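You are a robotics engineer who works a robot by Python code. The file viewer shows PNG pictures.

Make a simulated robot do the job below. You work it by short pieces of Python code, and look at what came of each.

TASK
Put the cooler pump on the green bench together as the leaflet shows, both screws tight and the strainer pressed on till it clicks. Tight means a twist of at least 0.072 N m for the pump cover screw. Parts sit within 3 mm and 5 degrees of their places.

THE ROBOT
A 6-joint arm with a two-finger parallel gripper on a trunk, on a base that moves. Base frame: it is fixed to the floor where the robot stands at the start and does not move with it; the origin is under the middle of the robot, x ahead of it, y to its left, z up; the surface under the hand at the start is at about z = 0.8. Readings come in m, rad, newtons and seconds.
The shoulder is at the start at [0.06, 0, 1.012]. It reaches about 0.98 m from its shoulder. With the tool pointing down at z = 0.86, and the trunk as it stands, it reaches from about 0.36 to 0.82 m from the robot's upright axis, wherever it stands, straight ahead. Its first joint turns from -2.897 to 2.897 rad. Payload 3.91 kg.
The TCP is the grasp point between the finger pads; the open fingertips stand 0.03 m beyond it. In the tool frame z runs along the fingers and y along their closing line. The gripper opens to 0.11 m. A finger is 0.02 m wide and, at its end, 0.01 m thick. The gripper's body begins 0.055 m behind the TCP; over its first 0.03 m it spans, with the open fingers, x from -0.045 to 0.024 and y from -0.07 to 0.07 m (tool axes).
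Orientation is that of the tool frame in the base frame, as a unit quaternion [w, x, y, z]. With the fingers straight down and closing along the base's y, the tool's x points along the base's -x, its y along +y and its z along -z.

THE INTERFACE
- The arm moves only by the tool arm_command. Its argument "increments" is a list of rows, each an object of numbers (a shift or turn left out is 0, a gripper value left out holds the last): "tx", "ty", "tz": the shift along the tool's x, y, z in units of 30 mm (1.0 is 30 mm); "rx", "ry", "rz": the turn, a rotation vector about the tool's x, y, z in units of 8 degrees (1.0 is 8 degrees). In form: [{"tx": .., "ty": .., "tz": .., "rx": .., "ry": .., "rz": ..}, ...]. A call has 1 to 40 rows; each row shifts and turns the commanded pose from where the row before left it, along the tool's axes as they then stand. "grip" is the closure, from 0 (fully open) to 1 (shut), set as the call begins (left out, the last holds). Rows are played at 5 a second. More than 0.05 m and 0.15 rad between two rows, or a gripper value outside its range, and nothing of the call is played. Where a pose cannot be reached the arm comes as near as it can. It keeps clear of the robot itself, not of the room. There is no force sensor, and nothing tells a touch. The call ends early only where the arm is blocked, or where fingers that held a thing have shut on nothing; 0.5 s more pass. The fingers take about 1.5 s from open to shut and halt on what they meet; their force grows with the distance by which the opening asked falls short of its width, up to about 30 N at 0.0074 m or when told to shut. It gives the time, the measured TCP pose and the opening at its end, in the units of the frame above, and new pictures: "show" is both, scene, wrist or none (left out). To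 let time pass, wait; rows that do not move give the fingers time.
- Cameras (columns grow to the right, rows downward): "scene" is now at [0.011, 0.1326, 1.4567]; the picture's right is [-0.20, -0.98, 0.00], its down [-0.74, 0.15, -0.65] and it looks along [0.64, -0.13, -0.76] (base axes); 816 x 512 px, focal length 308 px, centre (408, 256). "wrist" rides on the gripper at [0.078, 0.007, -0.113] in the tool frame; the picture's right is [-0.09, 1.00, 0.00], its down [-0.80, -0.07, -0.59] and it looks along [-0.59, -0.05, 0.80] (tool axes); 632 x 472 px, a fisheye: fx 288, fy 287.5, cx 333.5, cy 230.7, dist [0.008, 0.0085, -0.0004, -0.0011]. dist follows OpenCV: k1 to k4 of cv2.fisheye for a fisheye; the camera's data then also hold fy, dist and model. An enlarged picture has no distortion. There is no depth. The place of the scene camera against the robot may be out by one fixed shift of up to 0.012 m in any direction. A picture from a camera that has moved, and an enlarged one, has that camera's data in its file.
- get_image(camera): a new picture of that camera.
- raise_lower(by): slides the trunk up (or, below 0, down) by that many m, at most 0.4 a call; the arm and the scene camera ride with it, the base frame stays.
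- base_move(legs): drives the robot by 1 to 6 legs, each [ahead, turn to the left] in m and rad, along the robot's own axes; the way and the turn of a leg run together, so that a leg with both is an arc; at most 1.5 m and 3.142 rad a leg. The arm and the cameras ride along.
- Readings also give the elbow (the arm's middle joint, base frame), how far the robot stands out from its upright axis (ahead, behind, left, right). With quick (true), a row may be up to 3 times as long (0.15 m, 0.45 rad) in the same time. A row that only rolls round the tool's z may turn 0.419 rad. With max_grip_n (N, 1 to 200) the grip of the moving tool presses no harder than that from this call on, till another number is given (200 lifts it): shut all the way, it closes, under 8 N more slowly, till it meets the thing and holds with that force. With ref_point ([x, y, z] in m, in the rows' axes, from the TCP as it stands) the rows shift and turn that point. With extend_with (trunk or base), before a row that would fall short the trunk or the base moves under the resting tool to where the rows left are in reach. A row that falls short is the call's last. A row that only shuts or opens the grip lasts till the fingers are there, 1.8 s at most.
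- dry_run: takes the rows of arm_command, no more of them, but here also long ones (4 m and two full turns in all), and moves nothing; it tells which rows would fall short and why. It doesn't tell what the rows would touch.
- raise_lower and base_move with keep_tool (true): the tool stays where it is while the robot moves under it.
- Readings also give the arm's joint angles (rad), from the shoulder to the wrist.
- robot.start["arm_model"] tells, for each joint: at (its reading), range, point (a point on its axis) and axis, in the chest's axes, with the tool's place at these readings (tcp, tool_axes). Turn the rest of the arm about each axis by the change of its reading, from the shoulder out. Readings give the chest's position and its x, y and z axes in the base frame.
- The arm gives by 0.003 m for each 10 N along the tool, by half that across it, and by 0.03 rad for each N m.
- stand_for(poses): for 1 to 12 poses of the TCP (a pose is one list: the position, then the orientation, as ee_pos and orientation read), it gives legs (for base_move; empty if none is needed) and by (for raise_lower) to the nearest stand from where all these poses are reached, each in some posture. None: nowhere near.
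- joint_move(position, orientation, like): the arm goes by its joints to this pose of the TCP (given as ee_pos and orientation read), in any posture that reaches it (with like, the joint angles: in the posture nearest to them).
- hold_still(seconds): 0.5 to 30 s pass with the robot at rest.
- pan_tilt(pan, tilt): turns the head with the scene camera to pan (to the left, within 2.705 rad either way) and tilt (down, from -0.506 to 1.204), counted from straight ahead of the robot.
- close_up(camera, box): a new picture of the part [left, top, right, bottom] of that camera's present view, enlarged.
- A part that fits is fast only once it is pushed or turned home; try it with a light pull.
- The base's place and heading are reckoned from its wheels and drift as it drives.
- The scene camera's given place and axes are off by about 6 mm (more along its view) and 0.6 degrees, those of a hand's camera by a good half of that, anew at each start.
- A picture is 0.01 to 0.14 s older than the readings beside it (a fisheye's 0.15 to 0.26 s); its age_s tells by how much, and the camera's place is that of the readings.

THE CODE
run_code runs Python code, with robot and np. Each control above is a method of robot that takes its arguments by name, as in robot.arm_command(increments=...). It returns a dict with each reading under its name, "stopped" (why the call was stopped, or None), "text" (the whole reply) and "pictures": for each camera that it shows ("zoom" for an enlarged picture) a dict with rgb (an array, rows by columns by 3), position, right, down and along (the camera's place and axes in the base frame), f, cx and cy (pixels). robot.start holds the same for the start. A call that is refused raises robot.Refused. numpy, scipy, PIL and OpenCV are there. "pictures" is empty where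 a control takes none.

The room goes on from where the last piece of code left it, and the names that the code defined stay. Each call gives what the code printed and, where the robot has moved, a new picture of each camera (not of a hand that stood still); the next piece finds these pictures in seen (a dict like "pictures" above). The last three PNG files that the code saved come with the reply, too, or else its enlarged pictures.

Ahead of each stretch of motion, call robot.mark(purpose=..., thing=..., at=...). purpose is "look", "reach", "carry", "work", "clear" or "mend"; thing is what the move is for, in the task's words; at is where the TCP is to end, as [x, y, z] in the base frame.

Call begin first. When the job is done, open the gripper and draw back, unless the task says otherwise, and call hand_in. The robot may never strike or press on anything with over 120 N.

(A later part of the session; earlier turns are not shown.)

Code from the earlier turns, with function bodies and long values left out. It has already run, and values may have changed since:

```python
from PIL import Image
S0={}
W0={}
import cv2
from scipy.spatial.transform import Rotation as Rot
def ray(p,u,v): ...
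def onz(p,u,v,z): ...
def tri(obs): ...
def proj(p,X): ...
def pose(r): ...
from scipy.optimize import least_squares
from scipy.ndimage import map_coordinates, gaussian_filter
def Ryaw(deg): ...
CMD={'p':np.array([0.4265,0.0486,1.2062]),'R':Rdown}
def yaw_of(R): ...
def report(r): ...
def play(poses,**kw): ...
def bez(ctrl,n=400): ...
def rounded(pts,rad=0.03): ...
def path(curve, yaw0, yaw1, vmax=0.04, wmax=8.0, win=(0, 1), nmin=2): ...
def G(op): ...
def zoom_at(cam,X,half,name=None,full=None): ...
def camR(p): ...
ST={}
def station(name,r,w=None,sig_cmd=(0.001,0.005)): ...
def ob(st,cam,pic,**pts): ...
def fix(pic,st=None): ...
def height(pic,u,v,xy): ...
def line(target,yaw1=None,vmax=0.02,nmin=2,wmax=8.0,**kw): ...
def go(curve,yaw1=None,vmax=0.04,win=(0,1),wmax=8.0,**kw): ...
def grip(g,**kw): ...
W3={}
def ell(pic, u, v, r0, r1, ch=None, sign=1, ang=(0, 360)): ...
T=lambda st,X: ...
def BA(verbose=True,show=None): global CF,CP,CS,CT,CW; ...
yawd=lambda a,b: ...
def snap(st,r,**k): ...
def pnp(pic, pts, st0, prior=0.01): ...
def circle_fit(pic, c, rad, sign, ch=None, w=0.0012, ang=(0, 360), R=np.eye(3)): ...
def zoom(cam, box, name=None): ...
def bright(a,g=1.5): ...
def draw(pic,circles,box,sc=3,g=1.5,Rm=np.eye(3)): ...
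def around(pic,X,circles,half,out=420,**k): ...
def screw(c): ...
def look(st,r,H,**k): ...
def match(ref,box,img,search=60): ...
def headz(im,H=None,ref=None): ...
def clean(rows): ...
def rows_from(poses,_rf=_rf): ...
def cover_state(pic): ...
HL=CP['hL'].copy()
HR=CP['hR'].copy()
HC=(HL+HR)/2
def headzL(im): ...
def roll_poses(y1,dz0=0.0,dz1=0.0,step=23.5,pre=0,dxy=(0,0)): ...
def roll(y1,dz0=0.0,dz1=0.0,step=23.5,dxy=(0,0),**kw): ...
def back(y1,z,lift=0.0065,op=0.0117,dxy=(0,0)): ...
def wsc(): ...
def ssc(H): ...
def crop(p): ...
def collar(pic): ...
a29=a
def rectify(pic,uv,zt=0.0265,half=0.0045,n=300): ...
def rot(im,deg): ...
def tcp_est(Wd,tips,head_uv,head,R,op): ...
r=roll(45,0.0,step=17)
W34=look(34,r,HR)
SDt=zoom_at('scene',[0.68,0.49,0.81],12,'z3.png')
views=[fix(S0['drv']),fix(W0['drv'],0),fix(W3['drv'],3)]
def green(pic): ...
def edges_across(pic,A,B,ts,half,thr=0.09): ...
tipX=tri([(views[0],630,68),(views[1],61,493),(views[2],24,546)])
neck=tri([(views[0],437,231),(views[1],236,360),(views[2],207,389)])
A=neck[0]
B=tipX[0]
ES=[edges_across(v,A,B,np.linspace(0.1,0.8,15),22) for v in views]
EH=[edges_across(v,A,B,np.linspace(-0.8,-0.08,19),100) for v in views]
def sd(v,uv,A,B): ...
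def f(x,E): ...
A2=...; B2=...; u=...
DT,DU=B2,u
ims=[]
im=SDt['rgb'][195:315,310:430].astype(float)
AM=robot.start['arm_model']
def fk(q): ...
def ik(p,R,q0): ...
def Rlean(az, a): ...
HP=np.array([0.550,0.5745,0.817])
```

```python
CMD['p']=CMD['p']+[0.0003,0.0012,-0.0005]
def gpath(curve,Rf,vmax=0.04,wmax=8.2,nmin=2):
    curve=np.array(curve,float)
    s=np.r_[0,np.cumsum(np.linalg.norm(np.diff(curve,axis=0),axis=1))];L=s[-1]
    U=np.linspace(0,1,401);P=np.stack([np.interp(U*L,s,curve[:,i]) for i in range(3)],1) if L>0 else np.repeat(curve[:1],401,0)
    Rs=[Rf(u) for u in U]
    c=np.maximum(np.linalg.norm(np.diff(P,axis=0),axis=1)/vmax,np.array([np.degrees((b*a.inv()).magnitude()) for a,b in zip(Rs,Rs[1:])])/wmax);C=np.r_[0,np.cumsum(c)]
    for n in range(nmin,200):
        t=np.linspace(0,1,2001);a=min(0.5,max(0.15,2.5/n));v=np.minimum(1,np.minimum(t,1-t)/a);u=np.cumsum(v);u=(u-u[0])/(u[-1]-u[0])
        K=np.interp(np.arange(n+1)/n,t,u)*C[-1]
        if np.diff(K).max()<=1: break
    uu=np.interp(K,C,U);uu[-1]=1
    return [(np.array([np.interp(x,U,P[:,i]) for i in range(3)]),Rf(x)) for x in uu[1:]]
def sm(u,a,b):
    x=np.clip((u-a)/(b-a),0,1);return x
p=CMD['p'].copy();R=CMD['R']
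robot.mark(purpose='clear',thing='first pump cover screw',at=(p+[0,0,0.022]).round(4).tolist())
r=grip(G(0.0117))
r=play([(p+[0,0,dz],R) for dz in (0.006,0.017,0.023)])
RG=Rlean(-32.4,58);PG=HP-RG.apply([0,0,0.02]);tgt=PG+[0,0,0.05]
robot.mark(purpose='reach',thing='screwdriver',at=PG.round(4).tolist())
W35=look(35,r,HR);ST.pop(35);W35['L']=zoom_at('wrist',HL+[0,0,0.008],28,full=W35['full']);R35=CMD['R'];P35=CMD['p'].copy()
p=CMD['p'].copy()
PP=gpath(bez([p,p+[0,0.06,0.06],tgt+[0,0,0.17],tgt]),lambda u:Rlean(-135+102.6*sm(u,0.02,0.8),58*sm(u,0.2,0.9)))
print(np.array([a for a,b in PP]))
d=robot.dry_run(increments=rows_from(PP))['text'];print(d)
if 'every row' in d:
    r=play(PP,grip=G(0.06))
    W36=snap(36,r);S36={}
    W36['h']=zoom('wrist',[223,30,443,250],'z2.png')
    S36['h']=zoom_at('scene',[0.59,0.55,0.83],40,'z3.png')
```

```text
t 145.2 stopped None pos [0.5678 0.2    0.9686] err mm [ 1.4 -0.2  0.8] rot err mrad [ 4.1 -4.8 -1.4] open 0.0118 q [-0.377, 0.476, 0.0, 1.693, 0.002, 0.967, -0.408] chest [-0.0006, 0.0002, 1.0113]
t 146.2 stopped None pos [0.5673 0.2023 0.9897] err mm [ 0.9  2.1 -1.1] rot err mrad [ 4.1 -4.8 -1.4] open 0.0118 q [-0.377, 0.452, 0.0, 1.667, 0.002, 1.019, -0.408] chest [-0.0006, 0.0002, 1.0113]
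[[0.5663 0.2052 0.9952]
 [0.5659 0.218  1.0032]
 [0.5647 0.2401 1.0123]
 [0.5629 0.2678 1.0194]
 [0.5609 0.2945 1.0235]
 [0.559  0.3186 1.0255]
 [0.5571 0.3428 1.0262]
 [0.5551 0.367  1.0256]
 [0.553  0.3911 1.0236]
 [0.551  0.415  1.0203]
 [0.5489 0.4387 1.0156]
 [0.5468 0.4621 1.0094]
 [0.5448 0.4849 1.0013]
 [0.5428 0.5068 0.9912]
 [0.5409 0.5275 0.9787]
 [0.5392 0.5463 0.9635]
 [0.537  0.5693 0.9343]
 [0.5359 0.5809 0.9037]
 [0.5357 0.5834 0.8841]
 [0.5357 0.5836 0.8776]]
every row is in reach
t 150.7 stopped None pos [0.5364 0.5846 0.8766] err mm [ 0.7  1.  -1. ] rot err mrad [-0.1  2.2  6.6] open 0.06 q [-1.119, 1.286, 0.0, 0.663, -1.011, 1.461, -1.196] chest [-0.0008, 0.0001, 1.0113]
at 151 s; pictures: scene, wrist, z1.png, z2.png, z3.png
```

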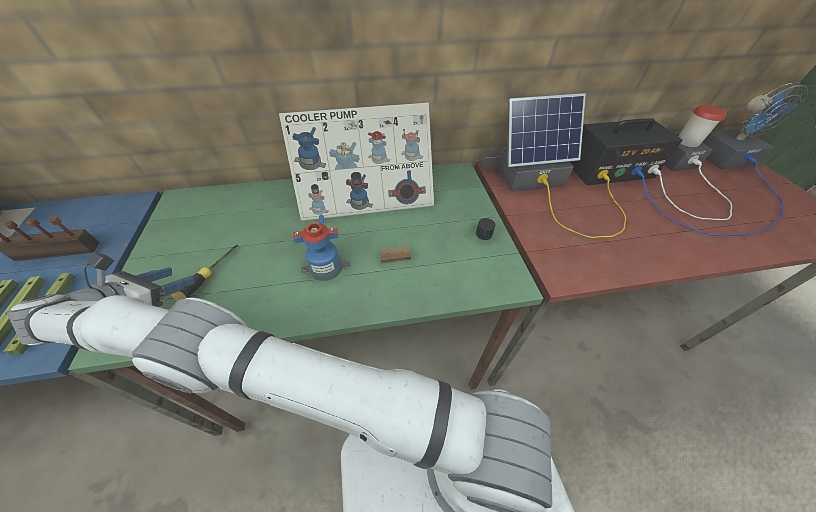

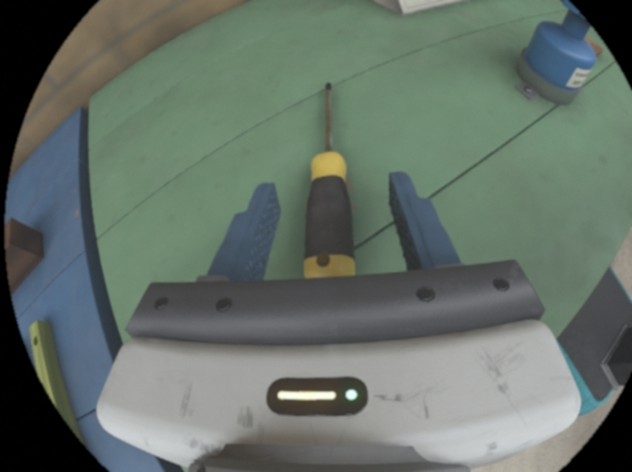

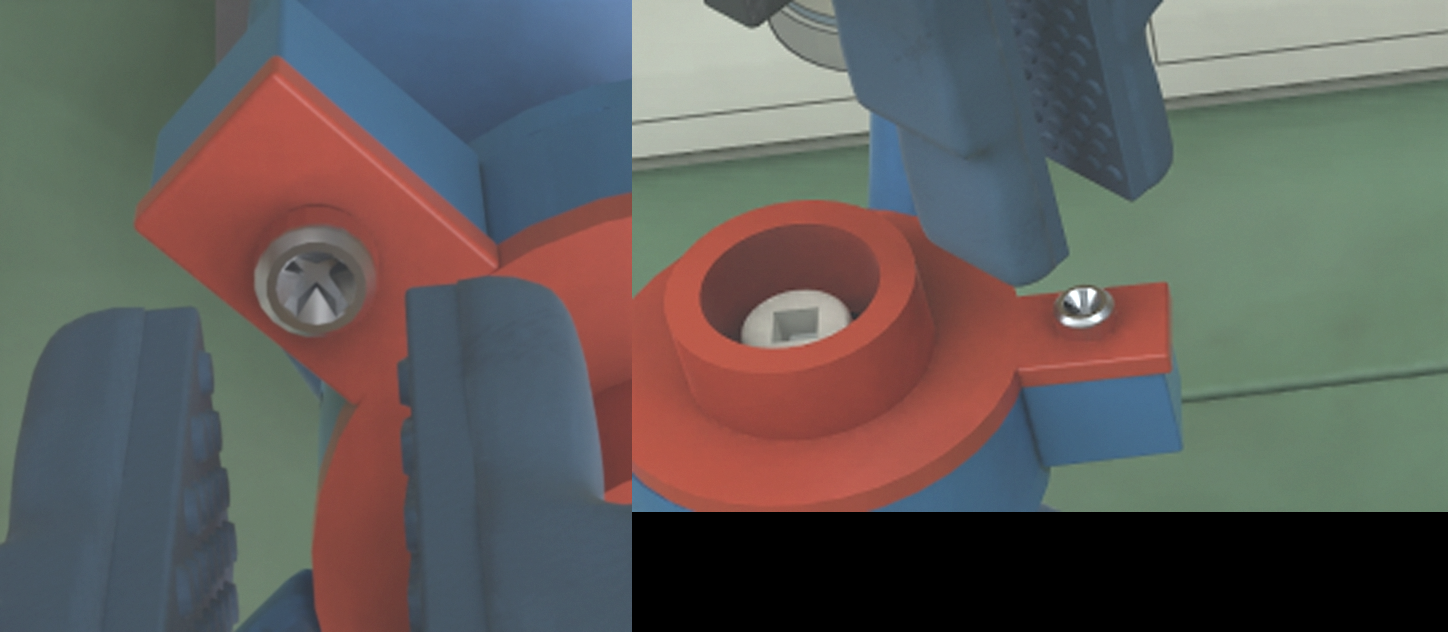

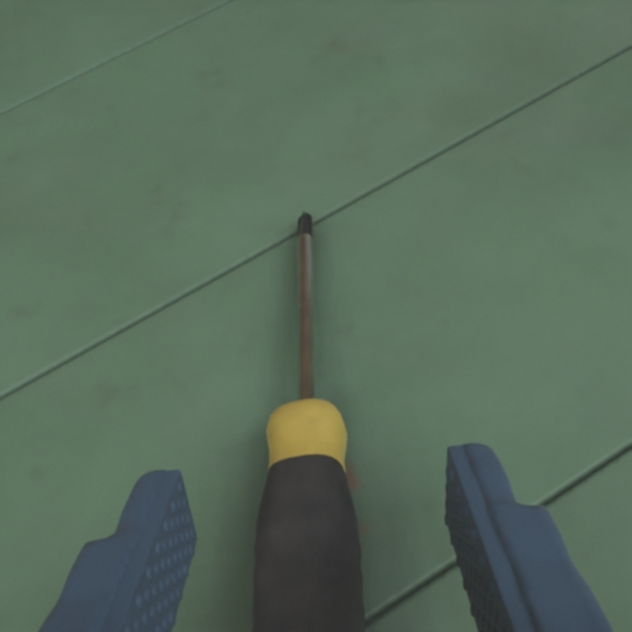

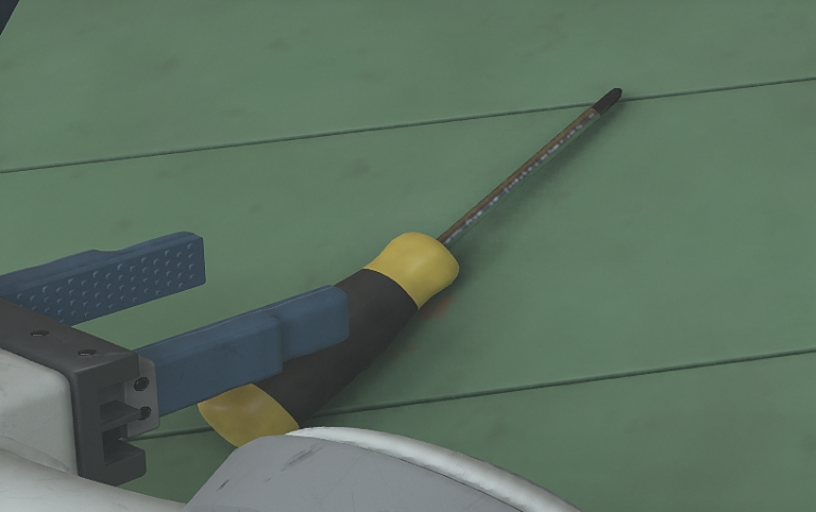

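```python
W36['h2']=zoom('wrist',[263,140,403,280],'z1.png')
W36['tip']=zoom('wrist',[308,68,348,108],'z2.png')
S36['body']=zoom_at('scene',HC,20)
ob(36,'w',W36['h'],dT=(305,213,1.5),Fpm=(181,471,2),Fpp=(447,447,2))
ob(36,'s',S36['h'],dT=(620,91,2),Fpm=(203,238,2),Fmm=(205,282,2))
BA(False,show=['dT'])
v4=fix(W36['h'],36);v5=fix(W36['h2'],36)
A=neck[0];B=CP['dT']
V=[views[0],views[1],views[2],v5,v4]
EH=[edges_across(v,A,B,np.linspace(-0.74,-0.46,8),130) for v in V[:4]]
def f(x):
    A2=A+x[:3];u=(B-A)/np.linalg.norm(B-A)
    return np.array([(sd(v,e[0],A2,B)[0]+sd(v,e[1],A2,B)[0])/2*1e4 for v,es in zip(V,EH) for e in es if e]+[x[:3]@u*1e4])
o=least_squares(f,np.zeros(3),loss='soft_l1',x_scale=1e-3);A2=A+o.x;DU=(B-A2)/np.linalg.norm(B-A2);DT=B.copy()
print(o.fun.round(0)/10);print(DT,DU,np.degrees(np.arctan2(DU[1],DU[0])),np.degrees(np.arcsin(DU[2])),'handle',DT-DU*0.168)
es=edges_across(v5,A2,B,np.linspace(-0.9,-0.08,18),160)
print([(int(round((sd(v5,e[0],B,B+DU)[1]+sd(v5,e[1],B,B+DU)[1])*500)),float(round(sd(v5,e[0],A2,B)[0]*1000,1)),float(round(sd(v5,e[1],A2,B)[0]*1000,1))) for e in es if e])
print('shaft off',sd(v4,(306.5,390),A2,B),sd(v4,(305.5,240),A2,B))
print('in tool',T(36,DT-DU*0.168),CT[36][1].T@DU)
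```

```text
cost 124.8 n 539
st 36 vs read [-0.5 -0.5  0. ] vs cmd [ 0.2  0.5 -1. ] [-4.8  2.2  1.3]
dT [0.6932 0.4864 0.8052] [0.9 0.6 1. ]
  big 3 s eRN [-3.4  2.5]
  big 12 w mRN [-1.   2.7]
  big 12 s mRF [ 2.5 -0.6]
  big 15 w mLF [-2.5 -0. ]
[ 0.2 -0.3 -0.4  0.  -0.2 -0.5 -0.1  0.4 -0.2 -0.4  0.8 -0.  -0.3 -0.2 -0.2  0.   0.1  0.6  0.2  1.7  0.7  0.3  0.2 -0.   0.3  0.1  0.1 -0.3 -0.3
 -0.4  1.  -1.1  0. ]
[0.6932 0.4864 0.8052] [ 0.8329 -0.5512 -0.0497] -33.49303711133929 -2.84890017977332 handle [0.5532 0.579  0.8135]
[(-194, -18.7, 15.0), (-189, -19.0, 15.1), (-184, -18.7, 15.0), (-179, -18.4, 15.9), (-174, -18.9, 15.1), (-170, -18.5, 14.7), (-165, -18.4, 14.9), (-160, -18.3, 14.6), (-155, -18.3, 15.0), (-150, -18.1, 14.7), (-145, -18.0, 18.0), (-140, -17.4, 13.8), (-135, -16.5, 12.9), (-131, -15.4, 16.7), (-125, -14.5, 14.3), (-120, -14.2, 11.6), (-116, -14.4, 12.0), (-111, -15.0, 12.4)]
shaft off (np.float64(-0.0010567399607122289), np.float64(0.011727135690924336)) (np.float64(-0.00039954993764662264), np.float64(0.08687945515289641))
in tool [-0.0443 -0.0053  0.0481] [0.4863 0.0201 0.8736]
at 151 s; pictures: z1.png, z2.png
```

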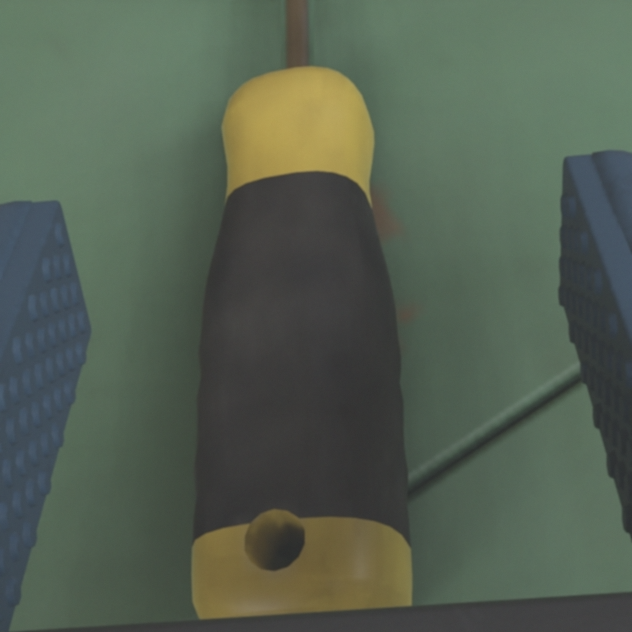

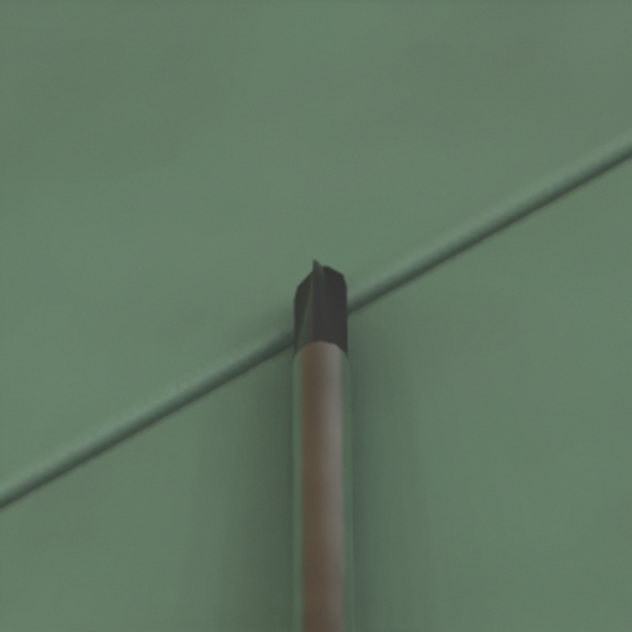

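```python
h1=onz(v5,301.3,480,0.8165);h2=onz(v5,298,140,0.8133);t1=onz(fix(W36['tip'],36),322,360,0.8068)
print(h1,h2,t1,[np.degrees(np.arctan2(*(t1-h)[[1,0]])) for h in (h1,h2)])
DU=(t1-h1)/np.linalg.norm(t1-h1);DT=t1+DU*((CP['dT']-t1)@DU);HP=DT-DU*0.168;print(DT,DU,HP)
AZ=float(np.degrees(np.arctan2(DU[1],DU[0])))
RG=Rlean(AZ,58);off=CT[36][0]-CMD['p'];PG=HP+[0,0,0.0015]-RG.apply([0,0,0.02])-off*[1,1,0.7]
print(PG,'lowest finger corner',(PG+off+RG.apply([-0.01,0,0.031]))[2],'body',(PG+off+RG.apply([-0.045,0,-0.055]))[2])
def slerp(R0,R1): 
    v=(R1*R0.inv()).as_rotvec();return lambda u:Rot.from_rotvec(v*u)*R0
p=CMD['p'].copy();f_=slerp(CMD['R'],RG)
PP=gpath(bez([p,[PG[0],PG[1],p[2]-0.015],PG]),lambda u:f_(sm(u,0,0.5)),vmax=0.014)
r=play(PP)
S37a=zoom_at('scene',[0.59,0.55,0.83],40)
r=grip(1.0,max_grip_n=22)
W37=snap(37,r);S37={}
W37['h']=zoom('wrist',[223,20,443,280],'z2.png')
W37['tip']=zoom_at('wrist',DT,20,'z1.png')
S37['h']=zoom_at('scene',[0.59,0.55,0.83],40,'z3.png')
```

```text
[0.5471 0.5848 0.8165] [0.6004 0.5491 0.8133] [0.6809 0.4951 0.8068] [np.float64(-33.84538376054152), np.float64(-33.84492012617717)]
[0.6934 0.4867 0.8059] [ 0.829  -0.5559 -0.0601] [0.5542 0.5801 0.816 ]
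[0.5398 0.589  0.8288] lowest finger corner 0.8028809010257814 body 0.8187722743843622
t 152.3 stopped None pos [0.5398 0.5897 0.8292] err mm [-0.   0.7  0.4] rot err mrad [-1.4  3.2  4.8] open 0.06 q [-1.115, 1.445, 0.0, 0.466, -1.0, 1.499, -1.216] chest [-0.0006, 0.0003, 1.0113]
t 154.0 stopped None pos [0.54   0.5893 0.8288] err mm [0.2 0.3 0. ] rot err mrad [-4.3 -3.5  2.1] open 0.0329 q [-1.115, 1.445, 0.0, 0.471, -1.005, 1.499, -1.211] chest [-0.0006, 0.0003, 1.0113]
at 154 s; pictures: scene, wrist, z2.png, z1.png, z3.png
```

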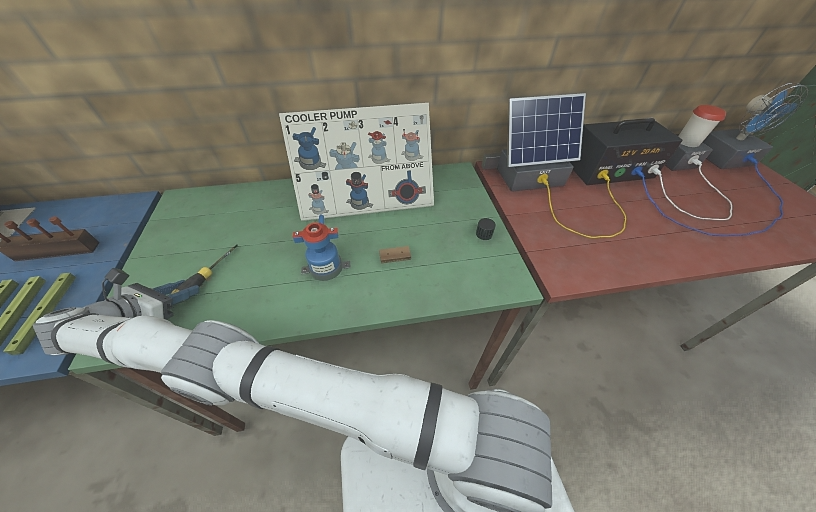

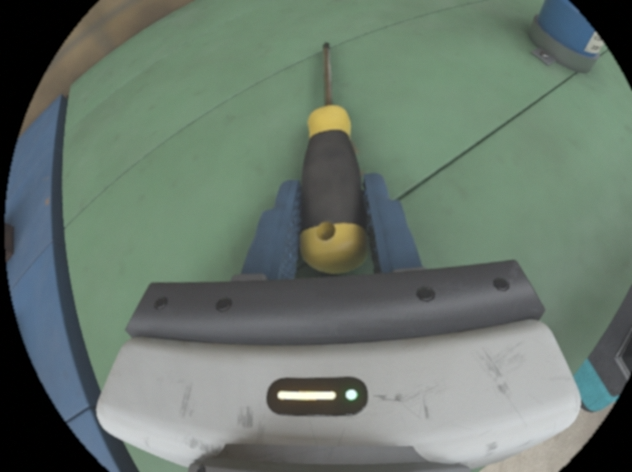

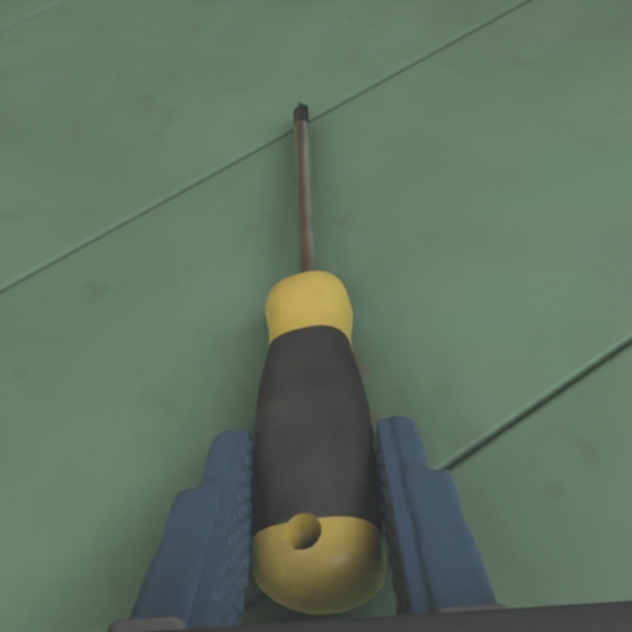

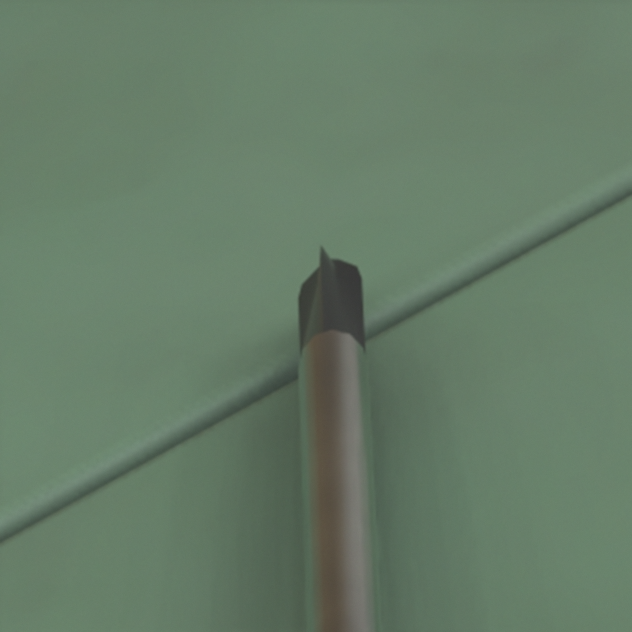

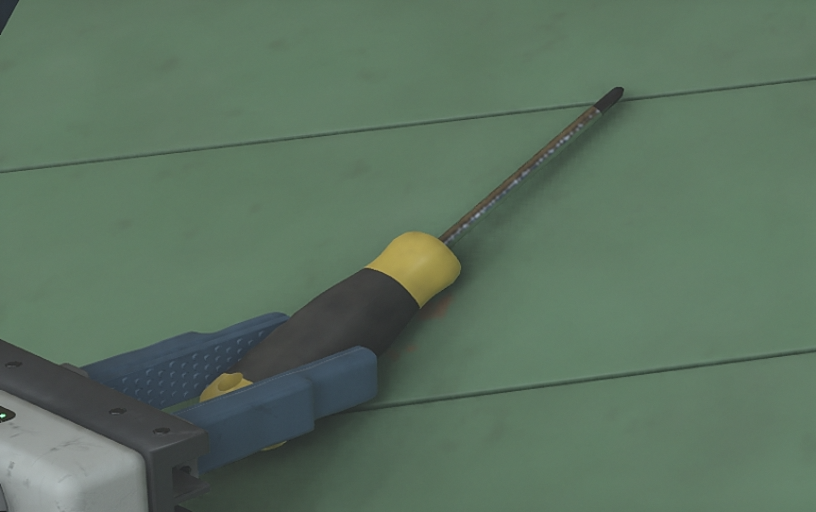

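```python
d,q=match(S36['h']['rgb'],(585,80,630,120),S37['h']['rgb'],10);print(d,q)
ob(37,'w',W37['tip'],d37=(329,262,3))
ob(37,'s',S37['h'],d37=(620+d[0],91+d[1],2))
BA(False,show=['d37'])
print('tip in tool',T(37,CP['d37']),T(37,DT),'handle',T(37,HP),CT[37][1].T@DU)
wt=fix(W37['tip'],'tool');wh=fix(W37['h'],'tool')
TIP=T(37,CP['d37']);HND=T(37,HP)*[1,0,1];D=(TIP-HND)/np.linalg.norm(TIP-HND);E=np.cross([0,1,0],D);E/=np.linalg.norm(E);Fv=np.cross(D,E);print(TIP,D,E,Fv)
def blades(pic,uvs,TIP,D,E,Fv):
    def f(x):
        c=TIP-D*0.004+E*x[1]+Fv*x[2]
        return np.concatenate([proj(pic,c+x[3]*(np.cos(x[0]+k)*E+np.sin(x[0]+k)*Fv))[0]-uv for k,uv in zip((0,-np.pi/2,np.pi/2),uvs)])
    o=least_squares(f,[0,0,0,0.0028],x_scale=[0.1,1e-3,1e-3,1e-3]);print('blade angle',np.degrees(o.x[0]),o.x[1:],o.fun.round(1));return o.x
blades(wt,[(321,246),(300,287),(358,266)],TIP,D,E,Fv)
def cyl_angle(pic,uv,rad=0.0163):
    o,dd=ray(pic,*uv);o=o-HND;a=np.array([o@E,o@Fv]);b=np.array([dd@E,dd@Fv]);t=min(np.roots([b@b,2*a@b,a@a-rad**2]).real);x=a+t*b
    return round(float(np.degrees(np.arctan2(x[1],x[0]))),1),round(float((o+t*dd)@D),4)
print('hole angle',cyl_angle(wh,(304,531)))
e=ell(W35['sc'],314,287,40,56,sign=0) if False else ((314,287),)
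ims=[rectify(W35['sc'],(314,287),zt=0.0495,n=420),rectify(a29,(315.24,461.72),n=420),rectify(W34['sc'],(313,445),n=420)]
Image.fromarray(np.hstack(ims)).save('z2.png')
```

```text
[ 1.512  -1.1923] 0.961
cost 127.7 n 546
st 37 vs read [-0.4 -0.2 -0.4] vs cmd [-0.2  0.1 -0.4] [-5.  -2.8  2.1]
d37 [0.6938 0.4855 0.8071] [1.2 0.7 1. ]
  big 3 s eRN [-3.5  2.5]
  big 12 w mRN [-1.   2.7]
  big 12 s mRF [ 2.5 -0.6]
  big 15 w mLF [-2.5 -0. ]
tip in tool [0.0795 0.0005 0.1692] [ 0.078  -0.0003  0.169 ] handle [-0.0016 -0.0006  0.0211] [0.4735 0.0019 0.8808]
[0.0795 0.0005 0.1692] [0.48   0.0031 0.8773] [ 0.8773  0.     -0.48  ] [-0.0015  1.     -0.0028]
blade angle -11.386668781238088 [ 0.001  -0.      0.0028] [-1.  -0.9  1.  -0.   0.   0.9]
hole angle (-7.6, -0.0232)
at 154 s; pictures: z2.png
```

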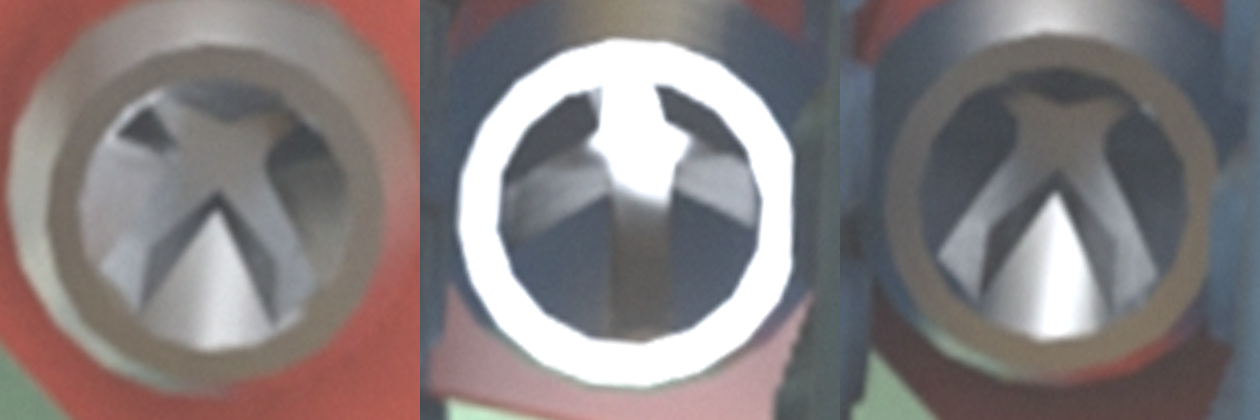

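```python
TIP=TIP+E*0.0003
def Rd(az):
    e=np.array([np.cos(np.radians(az)),np.sin(np.radians(az)),0]);d=np.array([0,0,-1.])
    return Rot.from_matrix(np.stack([e,np.cross(d,e),d],1)@np.stack([E,Fv,D],1).T)
def gpose(F,vmax=0.04,wmax=8.2,nmin=2):
    U=np.linspace(0,1,401);PS=[F(u) for u in U];P=np.array([a for a,b in PS])
    c=np.maximum(np.linalg.norm(np.diff(P,axis=0),axis=1)/vmax,np.array([np.degrees((b[1]*a[1].inv()).magnitude()) for a,b in zip(PS,PS[1:])])/wmax)+1e-9;C=np.r_[0,np.cumsum(c)]
    for n in range(nmin,200):
        t=np.linspace(0,1,2001);a=min(0.5,max(0.2,2.5/n));v=np.minimum(1,np.minimum(t,1-t)/a);u=np.cumsum(v);u=(u-u[0])/(u[-1]-u[0])
        K=np.interp(np.arange(n+1)/n,t,u)*C[-1]
        if np.diff(K).max()<=1: break
    uu=np.interp(K,C,U);uu[-1]=1
    return [F(x) for x in uu[1:]]
def along(curve):
    curve=np.array(curve);s=np.r_[0,np.cumsum(np.linalg.norm(np.diff(curve,axis=0),axis=1))];s/=s[-1]
    return lambda u:np.array([np.interp(u,s,curve[:,i]) for i in range(3)])
def ss(u,a,b):
    x=np.clip((u-a)/(b-a),0,1);return x*x*(3-2*x)
def tip_cmd(): return CMD['p']+CMD['R'].apply(TIP)
def tip_path(curve,R1,win=(0,1),**k):
    c=along(curve);f=slerp(CMD['R'],R1)
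    def F(u):
        R=f(ss(u,*win));return c(u)-R.apply(TIP),R
    return gpose(F,**k)
PICK=(CMD['p'].copy(),CMD['R'])
HLs=np.array([0.5680,0.2818,0.9406]);HRs=np.array([0.5661,0.2000,0.9406])
t0=tip_cmd();t1=HLs+[0,0,0.012]
PP=tip_path(bez([t0,t0+[0,0,0.12],t1+[0,0.01,0.09],t1]),Rd(-84),win=(0.04,0.92),vmax=0.035,wmax=7)
print(np.array([np.r_[a,a+b.apply(TIP)] for a,b in PP]))
d=robot.dry_run(increments=rows_from(PP))['text'];print(d)
if 'every row' in d:
    robot.mark(purpose='carry',thing='screwdriver',at=PP[-1][0].round(4).tolist())
    r=play(PP);AZD=-84
    W38=snap(38,r);S38={}
    W38['h']=zoom('wrist',[223,20,443,280],'z2.png')
    W38['tip']=zoom('wrist',[297,10,357,70],'z1.png')
    S38['t']=ssc(HL);Image.fromarray(S38['t']['rgb']).save('z3.png')
```

```text
[[0.5398 0.589  0.8326 0.6937 0.4852 0.8107]
 [0.5392 0.588  0.8441 0.693  0.4842 0.8221]
 [0.538  0.5856 0.8631 0.6909 0.481  0.8383]
 [0.5372 0.5816 0.8896 0.687  0.4749 0.8564]
 [0.5375 0.5757 0.9221 0.6814 0.4662 0.8745]
 [0.5395 0.5677 0.9547 0.6753 0.4568 0.89  ]
 [0.5428 0.5578 0.9852 0.6692 0.4474 0.903 ]
 [0.5471 0.5461 1.013  0.6633 0.4382 0.9141]
 [0.5522 0.5324 1.0387 0.6575 0.429  0.924 ]
 [0.5579 0.5167 1.0624 0.6515 0.4197 0.9329]
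 [0.5638 0.4989 1.0841 0.6455 0.4103 0.9413]
 [0.5698 0.4791 1.1038 0.6392 0.4005 0.9491]
 [0.5756 0.4571 1.1214 0.6327 0.3902 0.9565]
 [0.5809 0.4329 1.1369 0.6257 0.3791 0.9636]
 [0.5852 0.4063 1.1501 0.618  0.3669 0.9703]
 [0.588  0.3769 1.1609 0.6092 0.3529 0.9767]
 [0.5882 0.3443 1.1687 0.5988 0.3361 0.9822]
 [0.5842 0.3117 1.1715 0.5868 0.3164 0.9846]
 [0.5767 0.2868 1.1666 0.5757 0.2976 0.98  ]
 [0.5705 0.2746 1.1537 0.5694 0.2857 0.9671]
 [0.5692 0.2712 1.1429 0.5681 0.2823 0.9563]
 [0.5691 0.2706 1.1392 0.568  0.2818 0.9526]]
every row is in reach
t 158.9 stopped None pos [0.569  0.2717 1.1375] err mm [-0.1  1.1 -1.7] rot err mrad [-2.9 -1.4  3.7] open 0.0329 q [-0.323, 0.368, 0.0, 1.449, 0.511, 1.25, -1.501] chest [-0.0006, 0.0002, 1.0113]
at 159 s; pictures: scene, wrist, z2.png, z1.png, z3.png
```

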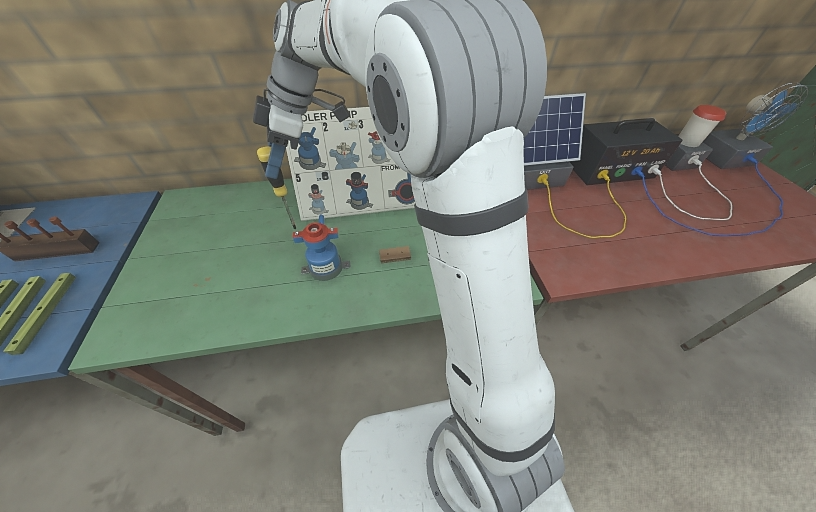

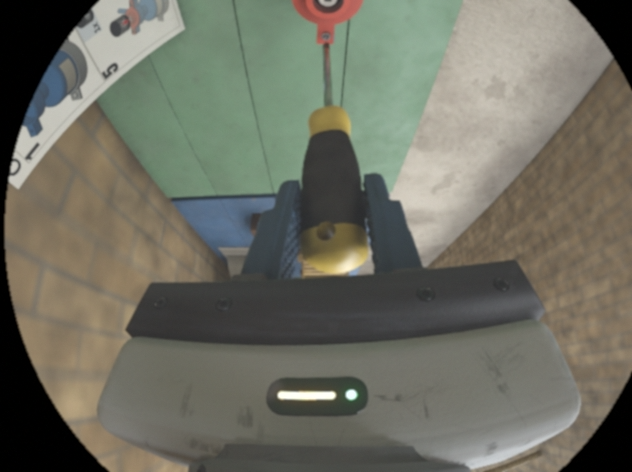

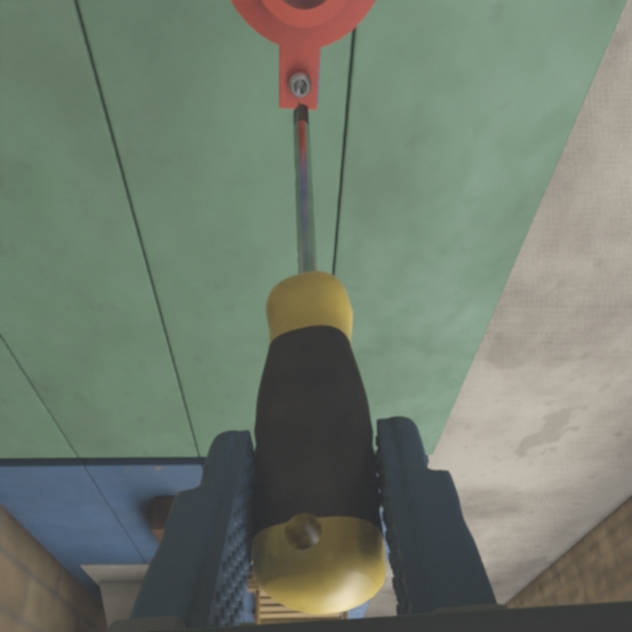

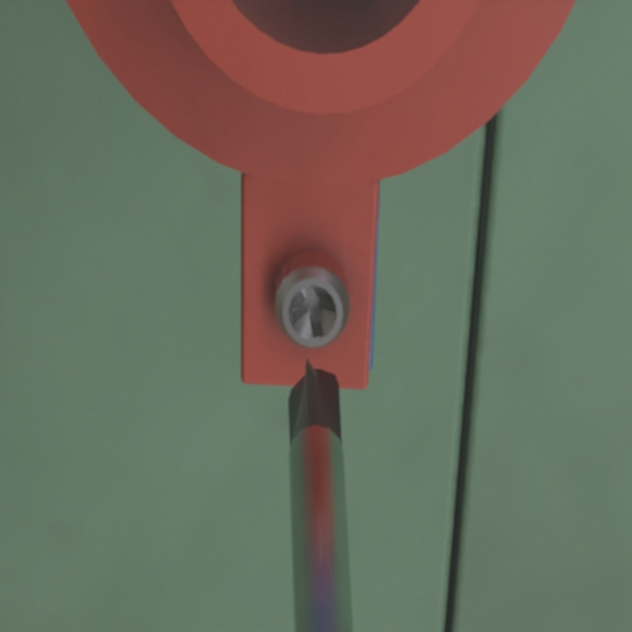

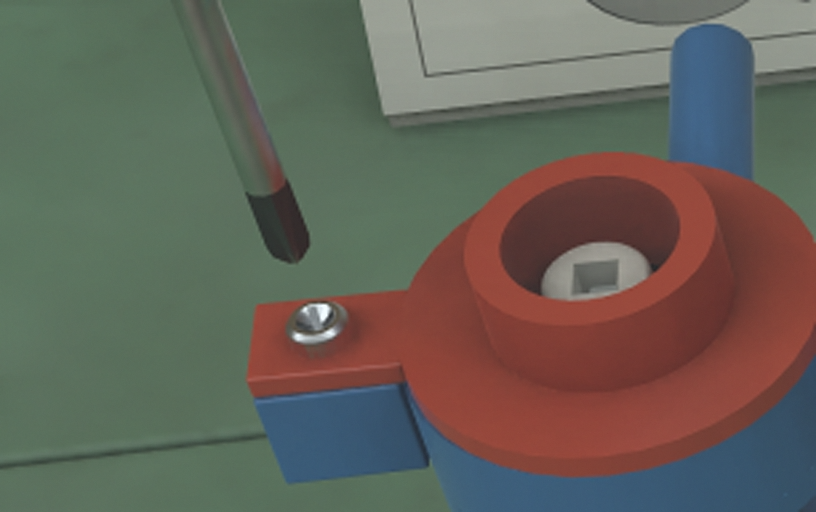

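```python
def anchored(Wp,st,head_uv,head):
    p=ST[st]['p'].copy();R=ST[st]['R'].as_matrix()
    for i in range(3):
        o,d=ray(fix(Wp,(p,R)),*head_uv);v=head-o;p=p+(v-d*(v@d))
    return fix(Wp,(p,R)),p,R
def sanch(Sp,head_uv,head):
    s=fix(Sp);o,d=ray(s,*head_uv);v=head-o;s['position']=s['position']+(v-d*(v@d));return s
w,p_,R_=anchored(W38['tip'],38,(312,313.5),HLs);s=sanch(S38['t'],(316,316.5),HLs)
sh,e=tri([(w,316.5,456),(s,265.5,181.5)]);print('shoulder',(sh-HLs)*1000,e,'tool',R_.T@(sh-p_),(R_.T@(sh-p_)-TIP)@np.stack([E,Fv,D],1))
print('tip z',height(s,294,262,sh)-HLs[2],(onz(s,294,262,height(s,294,262,sh))-HLs)*1000,'top blade',(tri([(w,307,358),(s,310,242)])[0]-HLs)*1000)
print('shaft top in scene',(onz(s,196,0,height(s,196,0,sh))-HLs)*1000)
cs=[(sh,0.003),(sh+[0,0,-0.012],0.0028),(HLs,0.0036)]
Image.fromarray(np.hstack([around(w,HLs+[0,0,0.013],cs,130,630),around(s,HLs+[0,0,0.013],cs,100,630)])).save('z3.png')
S38['all']=zoom('scene',[230,120,340,250],'z2.png')
```

```text
shoulder [ 0.1164  0.1138 27.3739] [0.0003 0.0003] tool [0.0719 0.0005 0.154 ] [ 0.0004  0.0001 -0.017 ]
tip z 0.01116982884356521 [ 0.0947  0.1911 11.1698] top blade [ 0.8813 -2.6747 13.9825]
shaft top in scene [ 0.1588 -0.0374 61.5345]
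at 159 s; pictures: z3.png, z2.png
```

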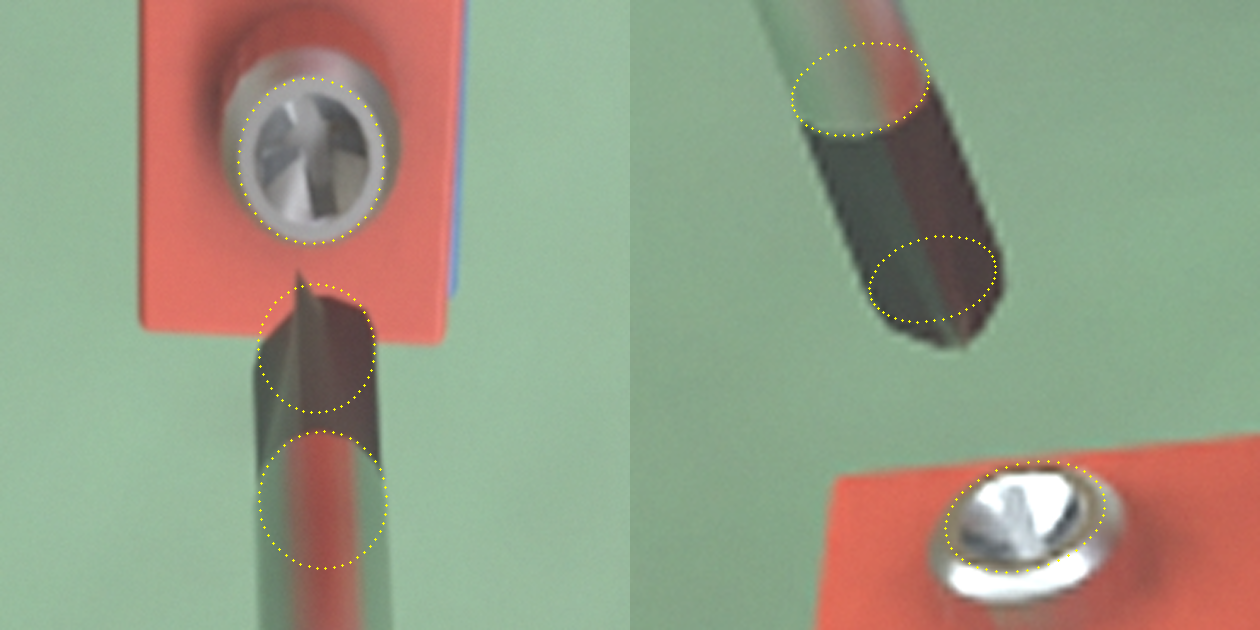

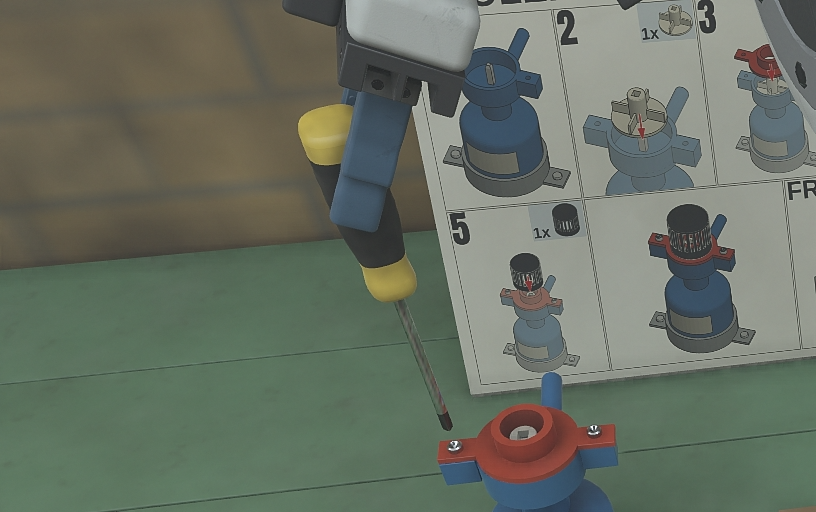

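```python
def tline(d,vmax=0.003,**kw):
    t0=tip_cmd();return play(tip_path([t0,t0+d],CMD['R'],vmax=vmax),**kw)
def dlook(st,r,H):
    W=snap(st,r,sig_cmd=(0.003,0.008))
    W['h']=zoom('wrist',[223,20,443,280]);W['tip']=zoom('wrist',[297,10,357,70]);W['butt']=zoom('wrist',[278,170,388,280]);W['S']=ssc(H)
    u,v=proj(fix(W['S']),H+[0,0,0.015])[0].astype(int)
    a=cv2.resize(bright(W['tip']['rgb'][270:530,185:445],1.5),(520,520),interpolation=cv2.INTER_CUBIC);b=cv2.resize(bright(W['S']['rgb'][v-90:v+90,u-90:u+90],1.5),(520,520),interpolation=cv2.INTER_CUBIC)
    Image.fromarray(np.hstack([a,b,cv2.resize(bright(W['butt']['rgb'],1.4),(520,520))])).save('z1.png');return W
robot.mark(purpose='work',thing='second pump cover screw',at=(CMD['p']+[0,0,-0.0163]).round(4).tolist())
r=tline(np.array([-0.0001,-0.0001,-0.0163]),vmax=0.004)
W39=dlook(39,r,HL)
```

```text
t 160.4 stopped None pos [0.5688 0.2709 1.1241] err mm [-0.2  0.4  1.2] rot err mrad [ 0.2 -0.9  2.3] open 0.0329 q [-0.321, 0.375, 0.0, 1.478, 0.524, 1.218, -1.525] chest [-0.0009, 0.0001, 1.0114]
at 160 s; pictures: scene, wrist, z1.png
```

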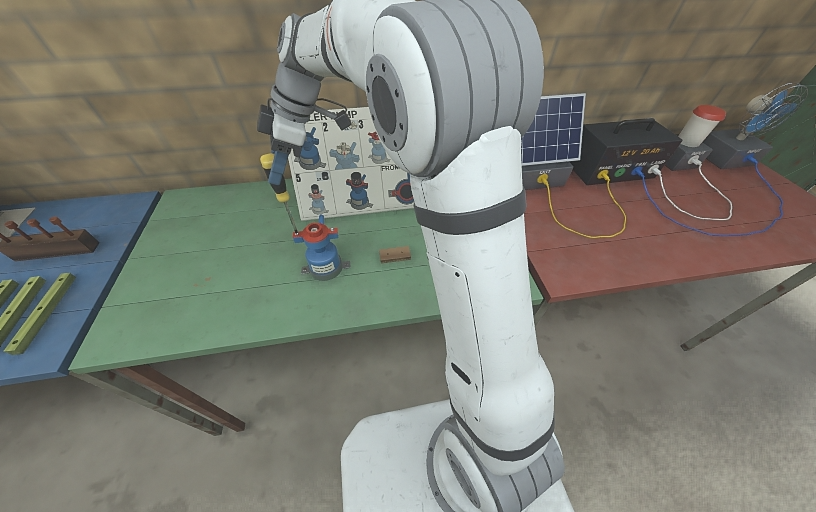

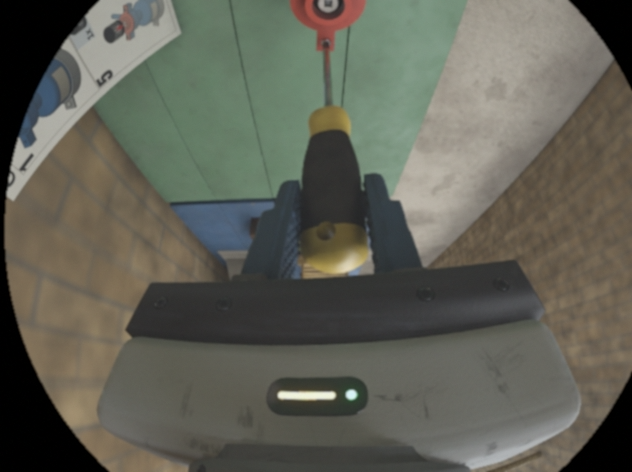

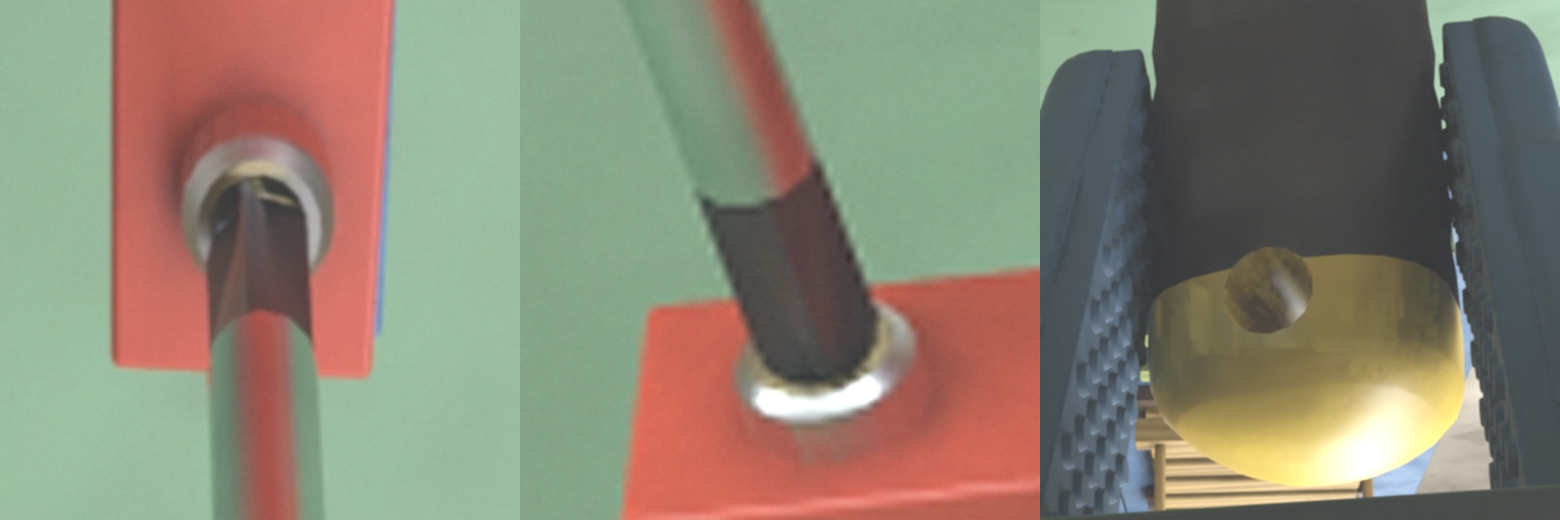

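```python
def shz(Sp,ref=None):
    d,q=match(S38['t']['rgb'],(238,165,298,212),Sp['rgb'],100);uv=np.array([265.5,181.5])+d;s=sanch(Sp,(316,316.5),HLs);z=height(s,*uv,HLs);print('shoulder',uv.round(1),q,((onz(s,*uv,z)-HLs)*1000).round(2))
def hole(W):
    d,q=match(W39['butt']['rgb'],(215,290,340,415),W['butt']['rgb'],150);uv=np.array([277,352])+d;print('hole',uv.round(1),q,cyl_angle(fix(W['butt'],'tool'),uv))
def turn(deg,dz=0.0,wmax=4,**kw):
    t0=tip_cmd();R0=CMD['R']
    def F(u):
        R=Rot.from_euler('z',-deg*u,degrees=True)*R0;return t0+[0,0,dz*min(1,u*4)]-R.apply(TIP),R
    return play(gpose(F,wmax=wmax),**kw)
shz(W39['S']);hole(W39)
r=turn(20,dz=-0.0008);AZD-=20
W40=dlook(40,r,HL);shz(W40['S']);hole(W40)
```

```text
shoulder [292.6 254. ] 0.976 [ 0.01 -0.05 12.84]
hole [277. 352.] 1.0 (-8.7, -0.0232)
t 162.3 stopped None pos [0.5647 0.271  1.1235] err mm [-0.4  0.2  1.4] rot err mrad [ 4.2 -5.8  8.2] open 0.0329 q [-0.347, 0.284, 0.0, 1.611, 0.496, 1.004, -1.208] chest [-0.0011, -0.0001, 1.0113]
shoulder [290.7 255.4] 0.945 [-0.07  0.25 12.68]
hole [261.6 361. ] 0.635 (-13.2, -0.0238)
at 162 s; pictures: scene, wrist, z1.png
```

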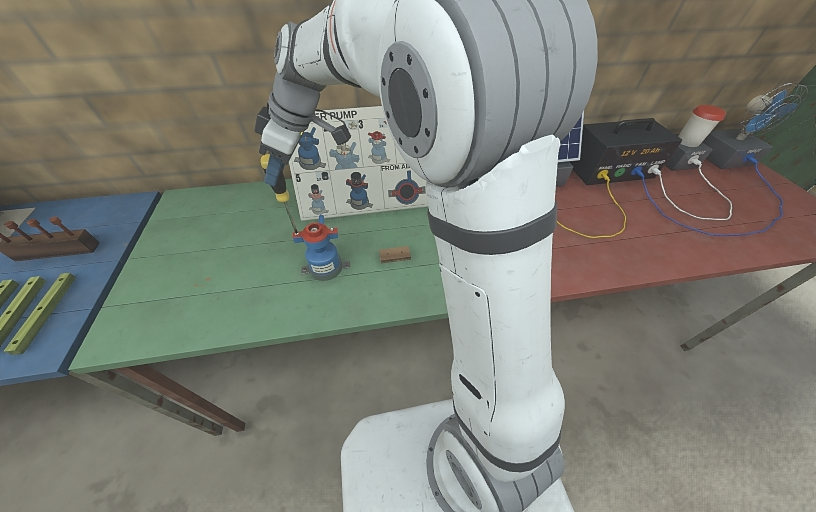

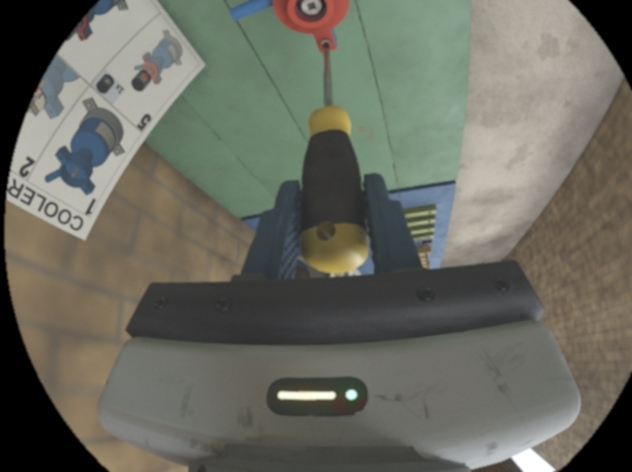

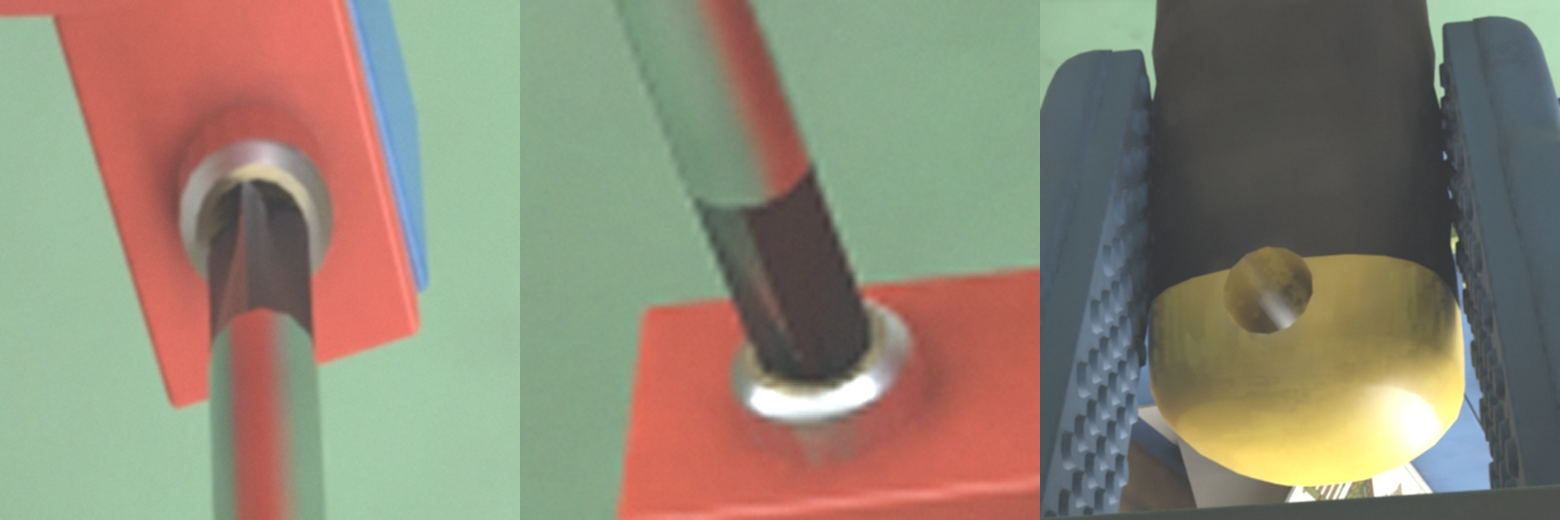

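```python
def hole(W):
    g=W['butt']['rgb'].astype(float);y=gaussian_filter((g[...,0]+g[...,1])/2-g[...,2],1.0)
    # upper arc of the hole against the dark grip
    cols=np.arange(150,400);top=np.array([np.argmax(y[250:,c]>12)+250 for c in cols]);k=cols[top<=top.min()+3]
    uv=(float(k.mean()),float(top.min()));print('hole top',uv,cyl_angle(fix(W['butt'],'tool'),uv))
hole(W39);hole(W40)
r=turn(20);AZD-=20
W41=dlook(41,r,HL);shz(W41['S']);hole(W41)
```

```text
hole top (283.0, 300.0) (-6.5, -0.0187)
hole top (283.0, 299.0) (-6.5, -0.0186)
t 164.3 stopped None pos [0.562  0.2712 1.1241] err mm [ 0.4 -1.2  2. ] rot err mrad [ 2.7 -4.9 18.7] open 0.0329 q [-0.4, 0.223, 0.0, 1.695, 0.372, 0.829, -0.796] chest [-0.0009, 0.0001, 1.0113]
shoulder [290.  255.4] 0.797 [-0.1   0.34 12.73]
hole top (283.0, 300.0) (-6.5, -0.0187)
at 164 s; pictures: scene, wrist, z1.png
```

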